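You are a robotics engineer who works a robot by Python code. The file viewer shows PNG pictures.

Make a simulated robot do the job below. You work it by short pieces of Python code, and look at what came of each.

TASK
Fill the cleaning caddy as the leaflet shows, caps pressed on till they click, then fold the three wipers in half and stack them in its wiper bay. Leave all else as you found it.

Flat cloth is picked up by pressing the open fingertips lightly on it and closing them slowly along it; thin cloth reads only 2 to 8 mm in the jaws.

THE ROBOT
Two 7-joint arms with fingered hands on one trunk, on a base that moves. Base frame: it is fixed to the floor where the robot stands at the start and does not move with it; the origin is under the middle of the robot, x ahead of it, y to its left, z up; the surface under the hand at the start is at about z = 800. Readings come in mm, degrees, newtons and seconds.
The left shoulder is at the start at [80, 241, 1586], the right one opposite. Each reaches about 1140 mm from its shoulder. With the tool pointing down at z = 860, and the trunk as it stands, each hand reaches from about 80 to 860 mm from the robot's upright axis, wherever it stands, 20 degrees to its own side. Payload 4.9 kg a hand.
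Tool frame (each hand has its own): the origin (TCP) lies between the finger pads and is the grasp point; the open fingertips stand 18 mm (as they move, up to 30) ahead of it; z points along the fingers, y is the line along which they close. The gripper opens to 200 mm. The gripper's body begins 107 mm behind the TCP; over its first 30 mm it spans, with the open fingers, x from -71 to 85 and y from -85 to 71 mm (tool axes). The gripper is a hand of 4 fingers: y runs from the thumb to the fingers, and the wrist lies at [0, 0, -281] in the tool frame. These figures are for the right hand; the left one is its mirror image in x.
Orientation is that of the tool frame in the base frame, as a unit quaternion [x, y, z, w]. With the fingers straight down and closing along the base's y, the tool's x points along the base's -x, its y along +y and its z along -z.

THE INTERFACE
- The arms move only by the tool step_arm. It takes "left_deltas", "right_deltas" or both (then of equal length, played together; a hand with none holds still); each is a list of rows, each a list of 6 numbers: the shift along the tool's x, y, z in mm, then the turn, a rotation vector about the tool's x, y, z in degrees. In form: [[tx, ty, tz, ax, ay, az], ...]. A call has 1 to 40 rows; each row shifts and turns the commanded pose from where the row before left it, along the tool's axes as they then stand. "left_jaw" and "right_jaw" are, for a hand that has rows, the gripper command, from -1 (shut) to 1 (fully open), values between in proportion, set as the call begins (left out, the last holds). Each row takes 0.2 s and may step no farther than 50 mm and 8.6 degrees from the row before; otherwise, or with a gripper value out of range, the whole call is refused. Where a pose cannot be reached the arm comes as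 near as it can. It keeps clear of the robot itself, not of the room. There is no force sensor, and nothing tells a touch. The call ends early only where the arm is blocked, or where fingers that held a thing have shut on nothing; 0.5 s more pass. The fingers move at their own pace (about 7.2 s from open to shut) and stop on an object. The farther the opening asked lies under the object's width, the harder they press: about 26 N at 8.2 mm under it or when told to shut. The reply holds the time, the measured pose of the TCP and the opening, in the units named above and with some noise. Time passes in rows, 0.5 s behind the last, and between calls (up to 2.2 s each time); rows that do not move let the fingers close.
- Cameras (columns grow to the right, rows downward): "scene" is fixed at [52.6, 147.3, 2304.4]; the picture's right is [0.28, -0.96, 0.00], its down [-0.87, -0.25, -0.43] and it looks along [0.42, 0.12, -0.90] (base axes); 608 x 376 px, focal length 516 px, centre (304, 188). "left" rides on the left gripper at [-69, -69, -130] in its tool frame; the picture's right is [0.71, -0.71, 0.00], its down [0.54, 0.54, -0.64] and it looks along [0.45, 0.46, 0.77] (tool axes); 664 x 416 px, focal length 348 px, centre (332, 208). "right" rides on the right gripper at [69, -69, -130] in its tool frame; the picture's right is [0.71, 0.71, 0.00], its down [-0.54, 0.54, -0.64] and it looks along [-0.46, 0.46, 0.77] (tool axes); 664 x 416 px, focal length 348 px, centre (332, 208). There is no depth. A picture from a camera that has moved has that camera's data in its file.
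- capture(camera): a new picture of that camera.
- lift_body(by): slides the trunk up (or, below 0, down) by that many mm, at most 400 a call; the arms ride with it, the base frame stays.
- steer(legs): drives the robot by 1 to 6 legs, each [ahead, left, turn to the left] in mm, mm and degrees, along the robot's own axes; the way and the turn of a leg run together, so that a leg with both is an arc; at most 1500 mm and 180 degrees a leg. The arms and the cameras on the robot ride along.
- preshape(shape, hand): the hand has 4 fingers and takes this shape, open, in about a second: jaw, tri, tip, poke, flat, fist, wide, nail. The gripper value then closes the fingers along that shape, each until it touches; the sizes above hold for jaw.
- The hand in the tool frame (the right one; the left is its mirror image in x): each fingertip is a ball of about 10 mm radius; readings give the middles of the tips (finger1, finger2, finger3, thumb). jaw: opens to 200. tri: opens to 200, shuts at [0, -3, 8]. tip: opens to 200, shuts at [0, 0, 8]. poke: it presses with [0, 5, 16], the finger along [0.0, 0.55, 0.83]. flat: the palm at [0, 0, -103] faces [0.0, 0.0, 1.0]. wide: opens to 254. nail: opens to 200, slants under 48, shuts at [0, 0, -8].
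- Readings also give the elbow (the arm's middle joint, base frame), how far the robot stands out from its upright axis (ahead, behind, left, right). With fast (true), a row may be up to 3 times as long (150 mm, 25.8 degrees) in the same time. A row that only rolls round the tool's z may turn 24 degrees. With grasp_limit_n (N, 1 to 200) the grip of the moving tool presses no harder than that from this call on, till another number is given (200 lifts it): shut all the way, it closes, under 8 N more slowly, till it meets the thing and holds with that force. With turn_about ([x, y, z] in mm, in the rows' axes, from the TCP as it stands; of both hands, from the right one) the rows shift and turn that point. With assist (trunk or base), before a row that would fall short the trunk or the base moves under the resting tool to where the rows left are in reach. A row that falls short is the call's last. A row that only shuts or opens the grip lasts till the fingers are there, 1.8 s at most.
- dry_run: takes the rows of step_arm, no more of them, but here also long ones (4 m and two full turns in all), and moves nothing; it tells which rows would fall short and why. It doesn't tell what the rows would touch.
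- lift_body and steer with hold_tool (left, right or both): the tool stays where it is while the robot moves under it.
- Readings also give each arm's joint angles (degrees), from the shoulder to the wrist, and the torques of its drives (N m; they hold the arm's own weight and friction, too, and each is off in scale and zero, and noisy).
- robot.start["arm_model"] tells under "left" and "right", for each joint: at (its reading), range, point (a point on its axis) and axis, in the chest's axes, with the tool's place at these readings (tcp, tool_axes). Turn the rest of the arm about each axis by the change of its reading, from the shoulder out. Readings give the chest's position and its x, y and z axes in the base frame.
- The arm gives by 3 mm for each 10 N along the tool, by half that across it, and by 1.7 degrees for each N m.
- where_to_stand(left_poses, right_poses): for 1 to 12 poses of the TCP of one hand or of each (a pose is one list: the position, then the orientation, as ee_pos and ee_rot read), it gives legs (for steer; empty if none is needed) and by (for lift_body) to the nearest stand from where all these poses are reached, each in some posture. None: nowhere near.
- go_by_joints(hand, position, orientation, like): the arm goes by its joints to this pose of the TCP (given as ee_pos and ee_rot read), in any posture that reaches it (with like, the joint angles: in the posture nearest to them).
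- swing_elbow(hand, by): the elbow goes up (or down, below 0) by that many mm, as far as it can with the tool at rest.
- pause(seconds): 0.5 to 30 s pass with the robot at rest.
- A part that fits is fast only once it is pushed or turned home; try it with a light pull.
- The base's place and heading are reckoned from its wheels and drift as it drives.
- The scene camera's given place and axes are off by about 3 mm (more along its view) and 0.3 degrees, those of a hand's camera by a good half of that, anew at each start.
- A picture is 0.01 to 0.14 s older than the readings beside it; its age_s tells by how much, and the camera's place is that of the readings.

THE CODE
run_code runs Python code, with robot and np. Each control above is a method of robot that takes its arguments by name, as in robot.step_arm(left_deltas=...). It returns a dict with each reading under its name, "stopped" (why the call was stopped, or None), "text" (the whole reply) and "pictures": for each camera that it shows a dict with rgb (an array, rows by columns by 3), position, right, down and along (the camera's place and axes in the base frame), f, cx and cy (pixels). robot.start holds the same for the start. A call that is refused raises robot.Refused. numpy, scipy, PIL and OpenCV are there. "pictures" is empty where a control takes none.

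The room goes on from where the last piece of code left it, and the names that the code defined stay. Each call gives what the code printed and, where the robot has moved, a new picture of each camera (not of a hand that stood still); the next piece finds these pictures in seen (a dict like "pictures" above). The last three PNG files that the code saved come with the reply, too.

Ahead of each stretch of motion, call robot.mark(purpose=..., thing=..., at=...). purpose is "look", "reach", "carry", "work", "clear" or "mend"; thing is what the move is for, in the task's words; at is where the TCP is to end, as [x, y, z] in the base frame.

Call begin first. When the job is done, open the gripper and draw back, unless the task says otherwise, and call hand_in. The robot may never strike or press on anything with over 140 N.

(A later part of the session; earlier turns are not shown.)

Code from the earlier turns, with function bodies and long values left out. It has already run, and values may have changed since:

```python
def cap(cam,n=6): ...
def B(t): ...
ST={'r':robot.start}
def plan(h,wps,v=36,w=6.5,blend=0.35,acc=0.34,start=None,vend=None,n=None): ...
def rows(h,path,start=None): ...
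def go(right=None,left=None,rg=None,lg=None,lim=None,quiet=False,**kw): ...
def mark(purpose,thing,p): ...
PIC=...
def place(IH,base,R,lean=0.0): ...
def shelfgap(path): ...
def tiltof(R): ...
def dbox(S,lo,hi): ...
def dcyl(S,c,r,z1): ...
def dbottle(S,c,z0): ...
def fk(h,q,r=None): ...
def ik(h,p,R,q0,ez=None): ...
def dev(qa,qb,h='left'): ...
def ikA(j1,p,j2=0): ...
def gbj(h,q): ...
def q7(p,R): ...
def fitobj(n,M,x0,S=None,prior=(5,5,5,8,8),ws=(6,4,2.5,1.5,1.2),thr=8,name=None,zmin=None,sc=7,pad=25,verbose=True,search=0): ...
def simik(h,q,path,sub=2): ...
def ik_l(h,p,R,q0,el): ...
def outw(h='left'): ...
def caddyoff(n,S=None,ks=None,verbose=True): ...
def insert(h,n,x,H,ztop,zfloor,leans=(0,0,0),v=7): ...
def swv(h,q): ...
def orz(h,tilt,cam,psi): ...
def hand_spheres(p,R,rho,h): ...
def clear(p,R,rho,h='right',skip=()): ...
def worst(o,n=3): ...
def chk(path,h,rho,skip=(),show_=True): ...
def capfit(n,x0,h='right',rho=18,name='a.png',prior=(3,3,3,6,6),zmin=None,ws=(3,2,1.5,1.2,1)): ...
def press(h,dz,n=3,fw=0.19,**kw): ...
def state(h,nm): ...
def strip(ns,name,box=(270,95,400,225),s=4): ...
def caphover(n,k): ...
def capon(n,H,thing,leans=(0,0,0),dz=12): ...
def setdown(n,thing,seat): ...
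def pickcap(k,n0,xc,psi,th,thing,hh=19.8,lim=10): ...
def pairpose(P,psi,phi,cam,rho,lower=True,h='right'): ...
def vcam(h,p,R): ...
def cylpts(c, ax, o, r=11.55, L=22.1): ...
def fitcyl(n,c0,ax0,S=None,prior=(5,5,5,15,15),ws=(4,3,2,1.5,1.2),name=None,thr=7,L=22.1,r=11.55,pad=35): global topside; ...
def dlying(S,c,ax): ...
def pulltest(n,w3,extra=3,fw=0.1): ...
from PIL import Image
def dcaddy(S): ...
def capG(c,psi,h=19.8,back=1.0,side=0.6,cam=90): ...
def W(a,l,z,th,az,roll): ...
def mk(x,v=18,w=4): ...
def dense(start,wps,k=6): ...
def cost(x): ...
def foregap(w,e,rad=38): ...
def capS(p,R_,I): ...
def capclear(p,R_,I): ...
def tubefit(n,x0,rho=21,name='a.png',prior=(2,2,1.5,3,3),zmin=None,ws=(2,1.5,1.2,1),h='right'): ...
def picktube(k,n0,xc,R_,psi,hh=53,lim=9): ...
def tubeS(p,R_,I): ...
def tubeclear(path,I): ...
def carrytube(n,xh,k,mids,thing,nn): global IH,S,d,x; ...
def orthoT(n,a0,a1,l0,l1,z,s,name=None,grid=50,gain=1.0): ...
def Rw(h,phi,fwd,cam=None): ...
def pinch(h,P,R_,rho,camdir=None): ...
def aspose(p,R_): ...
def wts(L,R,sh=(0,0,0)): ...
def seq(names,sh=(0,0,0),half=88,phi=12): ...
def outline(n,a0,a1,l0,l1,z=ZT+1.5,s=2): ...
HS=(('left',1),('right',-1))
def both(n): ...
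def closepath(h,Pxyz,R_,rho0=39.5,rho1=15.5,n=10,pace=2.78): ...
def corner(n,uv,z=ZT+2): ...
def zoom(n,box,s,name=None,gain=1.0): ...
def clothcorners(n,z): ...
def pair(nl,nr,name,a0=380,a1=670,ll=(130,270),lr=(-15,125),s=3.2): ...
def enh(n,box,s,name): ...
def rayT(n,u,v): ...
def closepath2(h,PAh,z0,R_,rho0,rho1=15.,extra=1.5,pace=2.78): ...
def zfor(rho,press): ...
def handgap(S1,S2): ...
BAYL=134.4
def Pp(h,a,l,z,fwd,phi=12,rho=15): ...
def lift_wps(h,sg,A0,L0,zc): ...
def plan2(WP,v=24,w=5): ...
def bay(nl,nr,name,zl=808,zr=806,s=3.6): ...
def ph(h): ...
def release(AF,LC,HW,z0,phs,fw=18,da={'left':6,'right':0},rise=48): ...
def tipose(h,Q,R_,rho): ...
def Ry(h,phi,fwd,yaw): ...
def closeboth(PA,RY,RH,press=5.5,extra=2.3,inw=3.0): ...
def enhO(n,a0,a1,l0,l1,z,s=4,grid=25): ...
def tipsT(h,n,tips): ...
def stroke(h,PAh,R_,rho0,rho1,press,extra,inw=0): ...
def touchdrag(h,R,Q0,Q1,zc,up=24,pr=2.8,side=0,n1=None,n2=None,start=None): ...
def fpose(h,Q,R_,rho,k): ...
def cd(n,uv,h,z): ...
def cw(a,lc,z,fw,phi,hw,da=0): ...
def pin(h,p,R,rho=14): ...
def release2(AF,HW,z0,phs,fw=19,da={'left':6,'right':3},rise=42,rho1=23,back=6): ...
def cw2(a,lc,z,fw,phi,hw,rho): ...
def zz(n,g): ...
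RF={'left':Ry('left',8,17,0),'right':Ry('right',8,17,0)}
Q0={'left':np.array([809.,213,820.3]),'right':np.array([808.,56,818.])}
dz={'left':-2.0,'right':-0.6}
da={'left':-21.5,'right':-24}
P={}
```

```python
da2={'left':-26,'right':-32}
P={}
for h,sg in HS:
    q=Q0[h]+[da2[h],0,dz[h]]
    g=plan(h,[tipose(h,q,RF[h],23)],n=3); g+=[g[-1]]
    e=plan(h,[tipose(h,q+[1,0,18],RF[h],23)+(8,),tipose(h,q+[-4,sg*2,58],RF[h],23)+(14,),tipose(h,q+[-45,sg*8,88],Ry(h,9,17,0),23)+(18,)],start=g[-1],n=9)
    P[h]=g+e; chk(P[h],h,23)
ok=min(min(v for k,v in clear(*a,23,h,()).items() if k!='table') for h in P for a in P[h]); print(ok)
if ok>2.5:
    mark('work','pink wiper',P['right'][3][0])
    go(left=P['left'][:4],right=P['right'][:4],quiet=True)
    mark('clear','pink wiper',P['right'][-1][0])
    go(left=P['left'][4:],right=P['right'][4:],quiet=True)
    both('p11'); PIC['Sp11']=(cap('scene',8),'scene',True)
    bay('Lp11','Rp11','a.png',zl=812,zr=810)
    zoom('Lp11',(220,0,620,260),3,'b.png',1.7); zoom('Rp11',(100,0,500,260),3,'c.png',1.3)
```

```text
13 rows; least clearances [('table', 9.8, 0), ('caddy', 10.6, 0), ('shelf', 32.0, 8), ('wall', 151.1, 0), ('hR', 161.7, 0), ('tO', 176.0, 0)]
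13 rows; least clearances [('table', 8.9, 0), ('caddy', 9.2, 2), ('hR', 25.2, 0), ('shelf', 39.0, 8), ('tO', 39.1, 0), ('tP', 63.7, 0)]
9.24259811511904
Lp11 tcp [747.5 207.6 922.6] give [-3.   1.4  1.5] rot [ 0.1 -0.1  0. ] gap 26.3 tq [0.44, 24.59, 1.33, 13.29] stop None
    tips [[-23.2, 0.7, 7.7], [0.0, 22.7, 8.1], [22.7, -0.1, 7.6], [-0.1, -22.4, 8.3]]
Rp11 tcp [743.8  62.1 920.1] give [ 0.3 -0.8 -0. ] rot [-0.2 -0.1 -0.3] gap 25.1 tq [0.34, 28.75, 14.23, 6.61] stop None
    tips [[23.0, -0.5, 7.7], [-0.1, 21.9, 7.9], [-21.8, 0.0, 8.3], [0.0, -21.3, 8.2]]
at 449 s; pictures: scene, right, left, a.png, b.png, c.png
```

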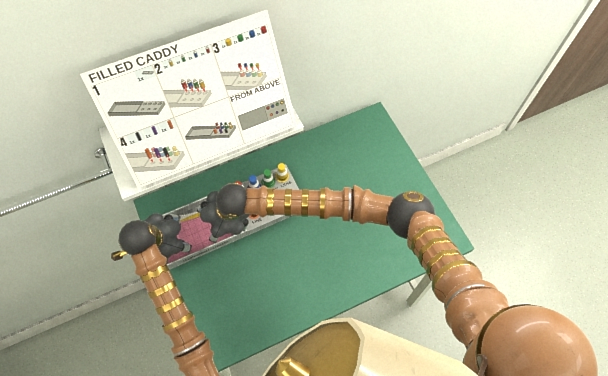

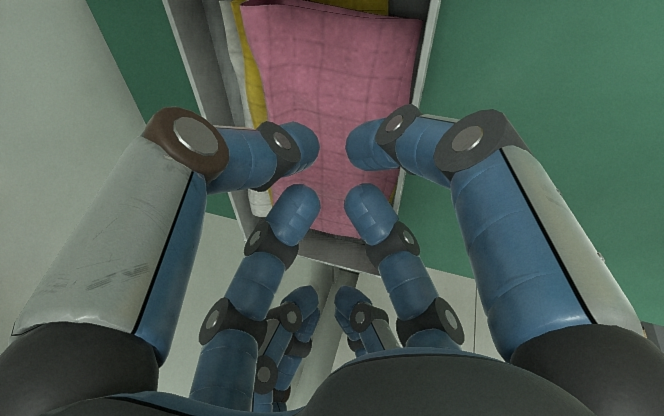

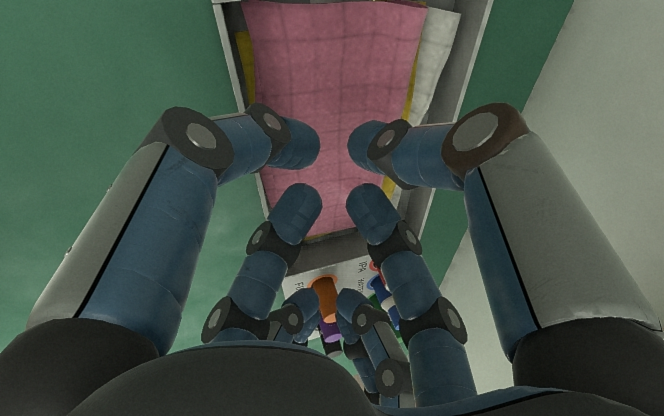

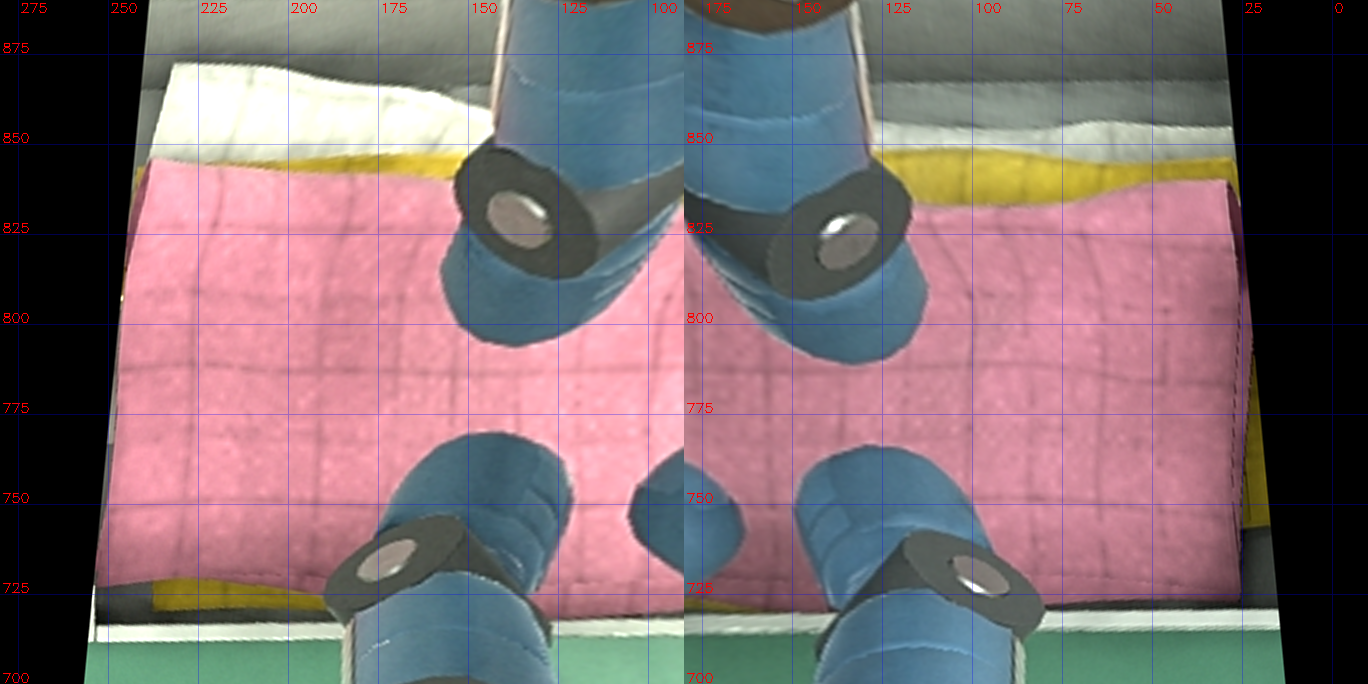

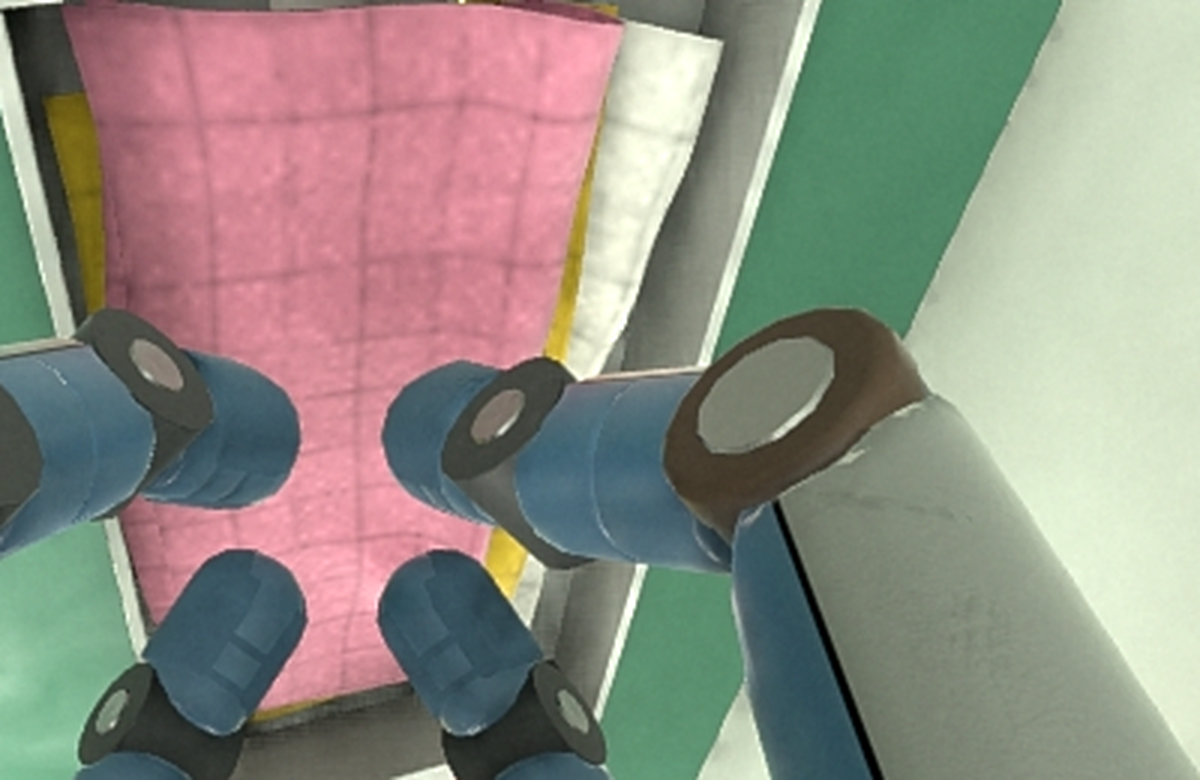

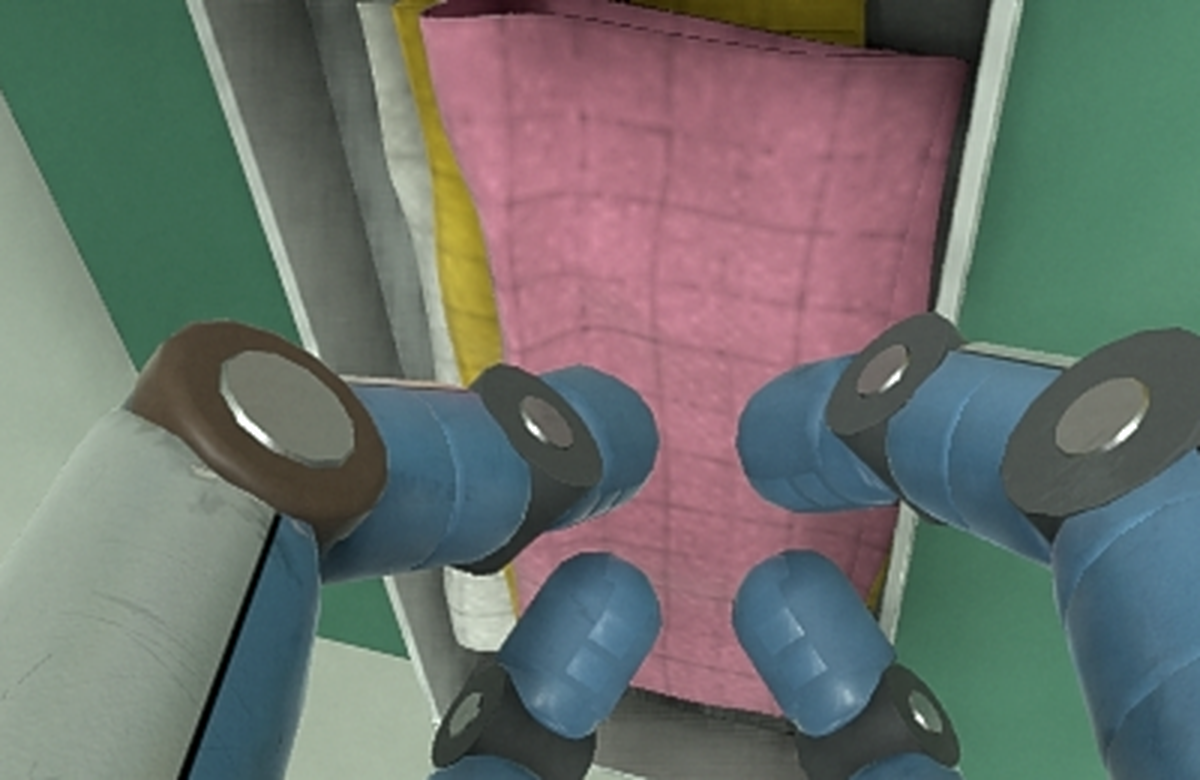

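```python
WP={'left':[(np.array([660.,222,945]),Rw('left',10,20),22),(np.array([560.,235,965]),Rw('left',10,28),16)],
    'right':[(np.array([650.,25,945]),Rw('right',10,18),22),(np.array([560.,-120,965]),Rw('right',12,18),30),(np.array([520.,-270,975]),Rw('right',12,18),24)]}
P={h:plan(h,WP[h],n=18) for h in WP}
rs=[min(75,23+2.78*(i+1)) for i in range(18)]
print([round(handgap(hand_spheres(*a,x,'left'),hand_spheres(*b,x,'right'))) for a,b,x in zip(P['left'],P['right'],rs)])
cl=[[round(min(clear(*a,x,h,()).values())) for a,x in zip(P[h],rs)] for h in P]; print(cl)
r=robot.dry_run(left_deltas=rows('left',P['left']),right_deltas=rows('right',P['right'])); print(r['text'][:200])
```

```text
[43, 49, 59, 70, 81, 99, 127, 154, 181, 208, 234, 257, 280, 303, 327, 349, 361, 365]
[[60, 60, 63, 70, 79, 89, 95, 101, 106, 112, 116, 117, 117, 118, 118, 118, 118, 117], [59, 62, 70, 77, 87, 97, 108, 123, 125, 128, 130, 131, 131, 132, 133, 133, 133, 133]]
every row is in reach
left fingertips at the last pose, as now bent (base frame): [[261.0, 544.0, 948.0], [279.0, 517.0, 953.0], [301.0, 536.0, 968.0], [283.0, 562.0, 963.0]]
right fingertips at the l
at 449 s; pictures: scene
```

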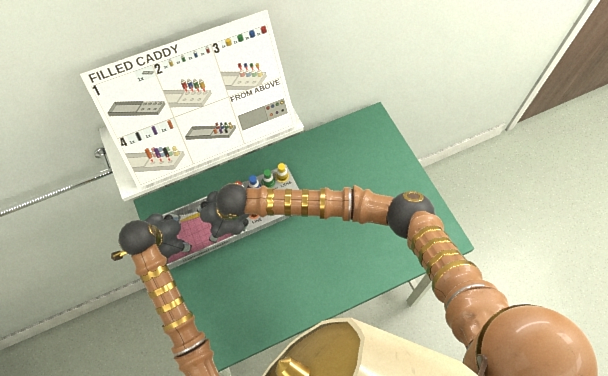

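```python
mark('clear','cleaning caddy',P['right'][-1][0])
go(left=P['left'],right=P['right'],lg=130,rg=130)
both('f1'); PIC['Sf1']=(cap('scene',12),'scene',True)
Image.fromarray(orthoT('Sf1',680,920,-220,290,812,2.6,gain=1.05,grid=25)).save('a.png')
zoom('Sf1',(70,0,330,280),4,'b.png',1.0)
```

```text
clock 453.7 stopped None chest z 1470.0
right: p [ 519.2 -271.2  975.6] zax [ 0.302  0.213 -0.929] gap 130.0 wrist [ 434. -331. 1237.] elbow [ 149. -633. 1261.] q [84.9, 64.4, -114.8, 131.3, 48.4, -69.3, -83.8] | err [-0.8 -1.2  0.6] rot [ 0.3  0.  -0.1]
left: p [558.  235.5 964.7] zax [ 0.458 -0.169 -0.872] gap 129.2 wrist [ 429.  283. 1210.] elbow [  59.  248. 1022.] q [-2.8, -8.2, 9.4, 130.9, 14.0, -95.7, -138.6] | err [-2.   0.5 -0.3] rot [0.2 0.3 0.2]
Lf1 tcp [557.1 235.8 965.7] give [-2.9  0.8  0.7] rot [0.2 0.2 0.2] gap 129.2 tq [0.57, 9.7, 1.7, 13.43] stop None
    tips [[-74.7, 0.0, 8.1], [0.1, 75.3, 7.0], [73.6, -0.8, 7.6], [0.6, -74.1, 8.0]]
Rf1 tcp [ 519.2 -269.4  974.7] give [-0.8  0.6 -0.3] rot [ 0.4  0.  -0. ] gap 130.0 tq [0.6, 19.03, 12.78, 7.09] stop None
    tips [[74.7, 0.3, 7.9], [-0.3, 73.9, 8.1], [-75.5, 0.3, 7.2], [-0.3, -74.5, 8.1]]
at 454 s; pictures: scene, right, left, a.png, b.png
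```

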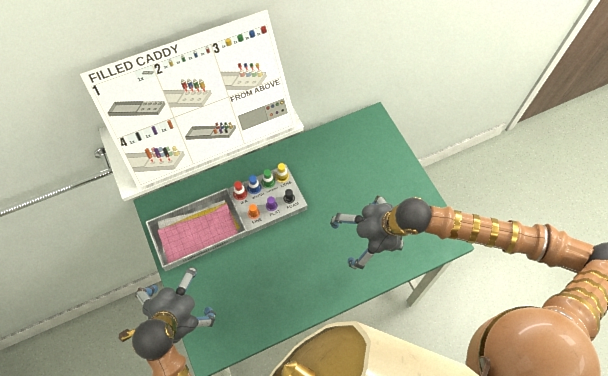

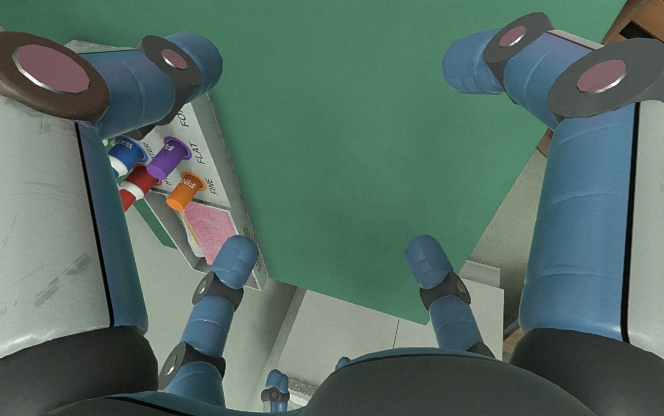

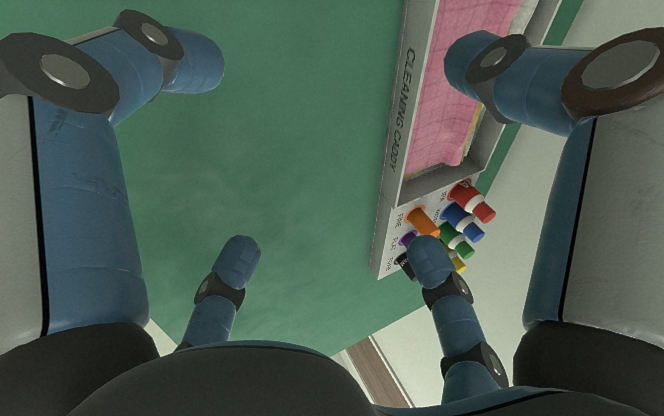

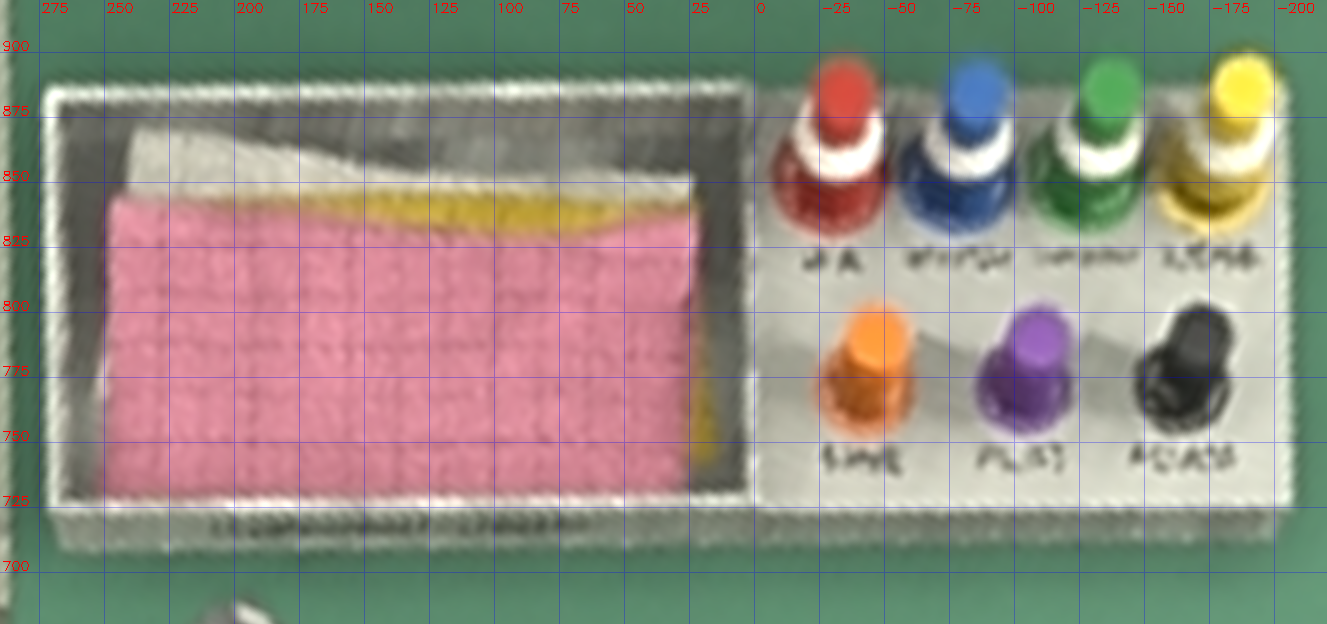

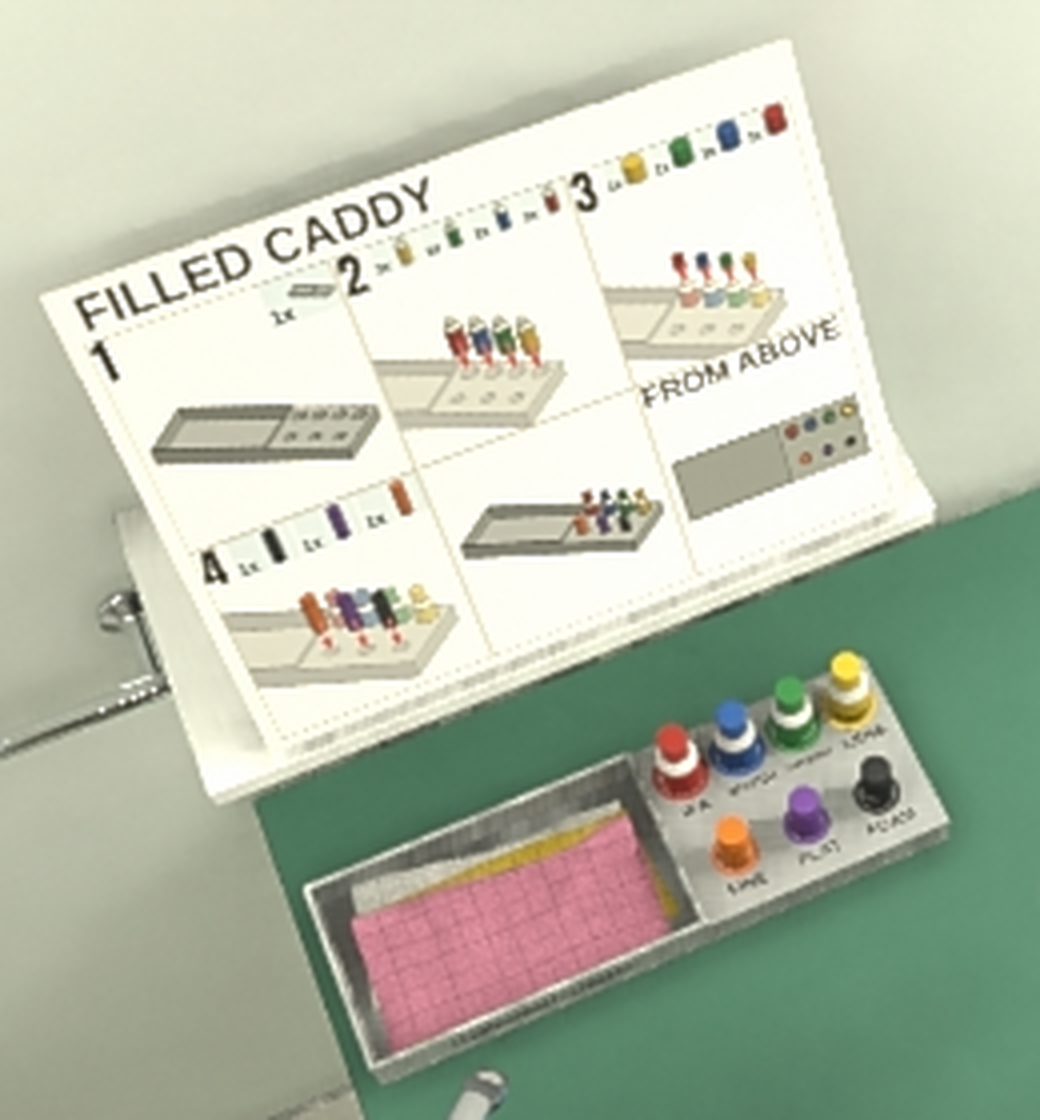

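```python
ims=[orthoT(n,712,762,205,260,806,7,gain=2.1,grid=10) for n in ('Ly43','Ly45','Ly46')]
ims2=[orthoT(n,712,762,205,260,806,7,gain=2.1,grid=10) for n in ('Lp7','Lp8','Lp11')]
Image.fromarray(np.vstack([np.hstack(ims),np.hstack(ims2)])).save('a.png')
ims=[orthoT(n,725,865,5,50,808,7,gain=1.9,grid=10) for n in ('Ry45','Rp7','Rp8','Rp10')]
Image.fromarray(np.hstack(ims)).save('b.png')
Image.fromarray(np.vstack([orthoT(n,715,880,0,270,812,3.4,gain=1.05,grid=25) for n in ('Sp1','Sf1')])).save('c.png')
```

```text
at 454 s; pictures: a.png, b.png, c.png
```

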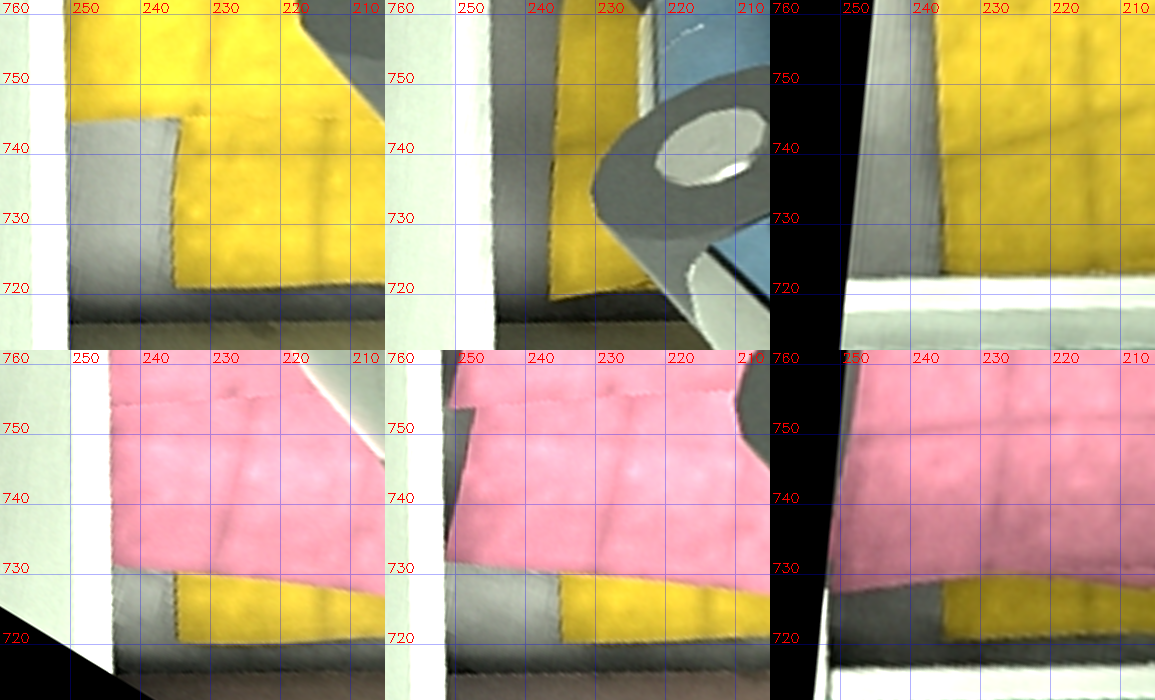

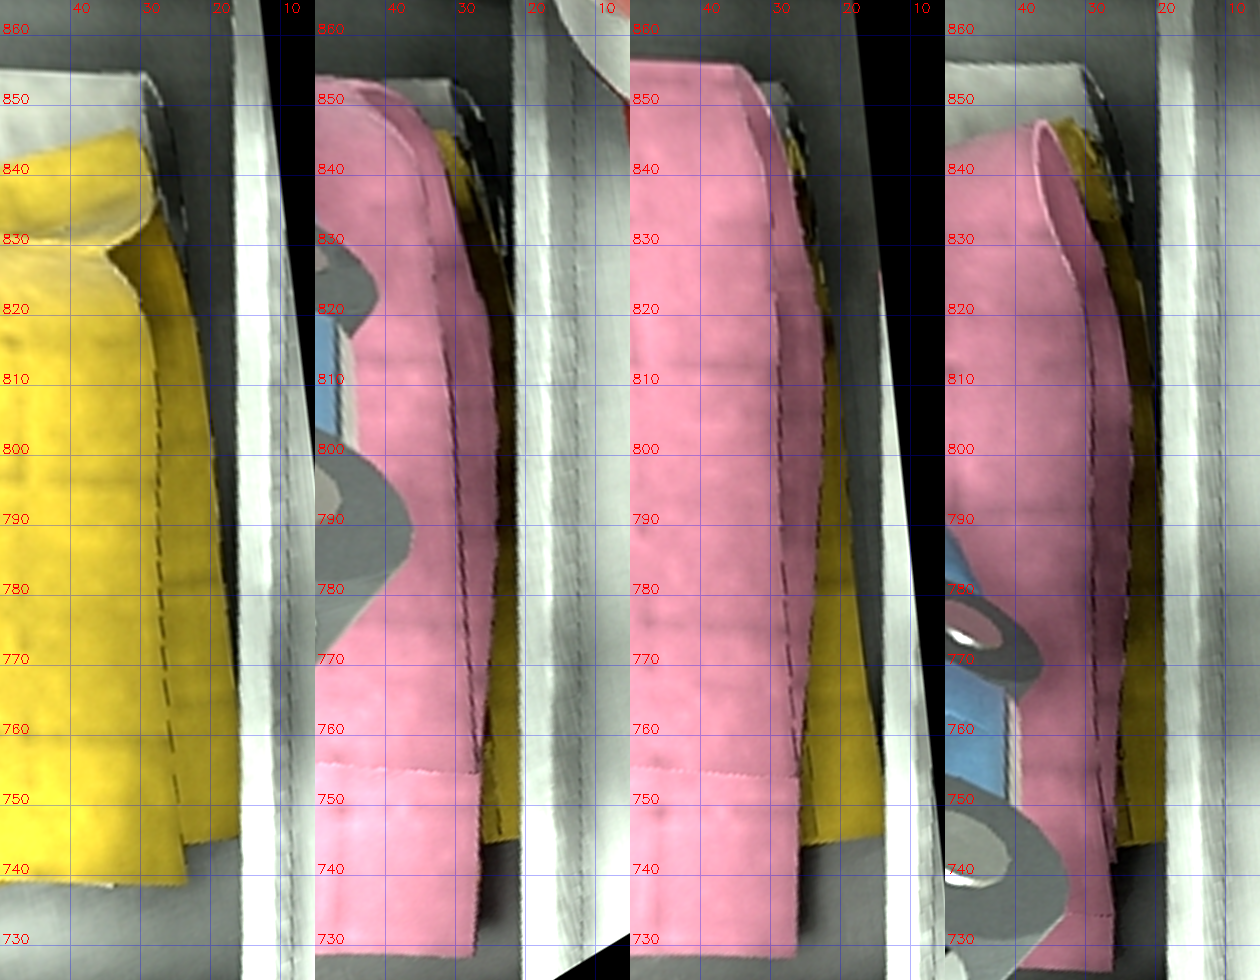

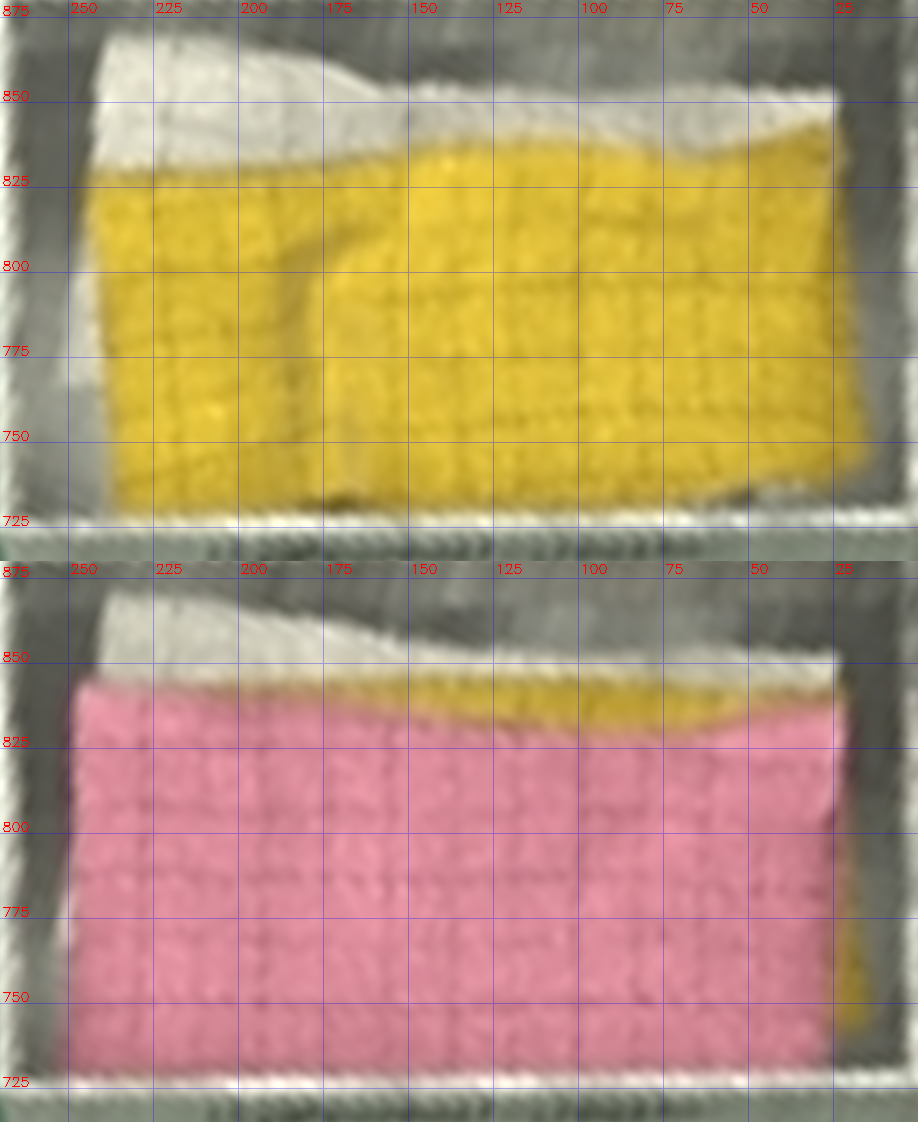

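Request:
hand_in()

```text
Handed in.
```

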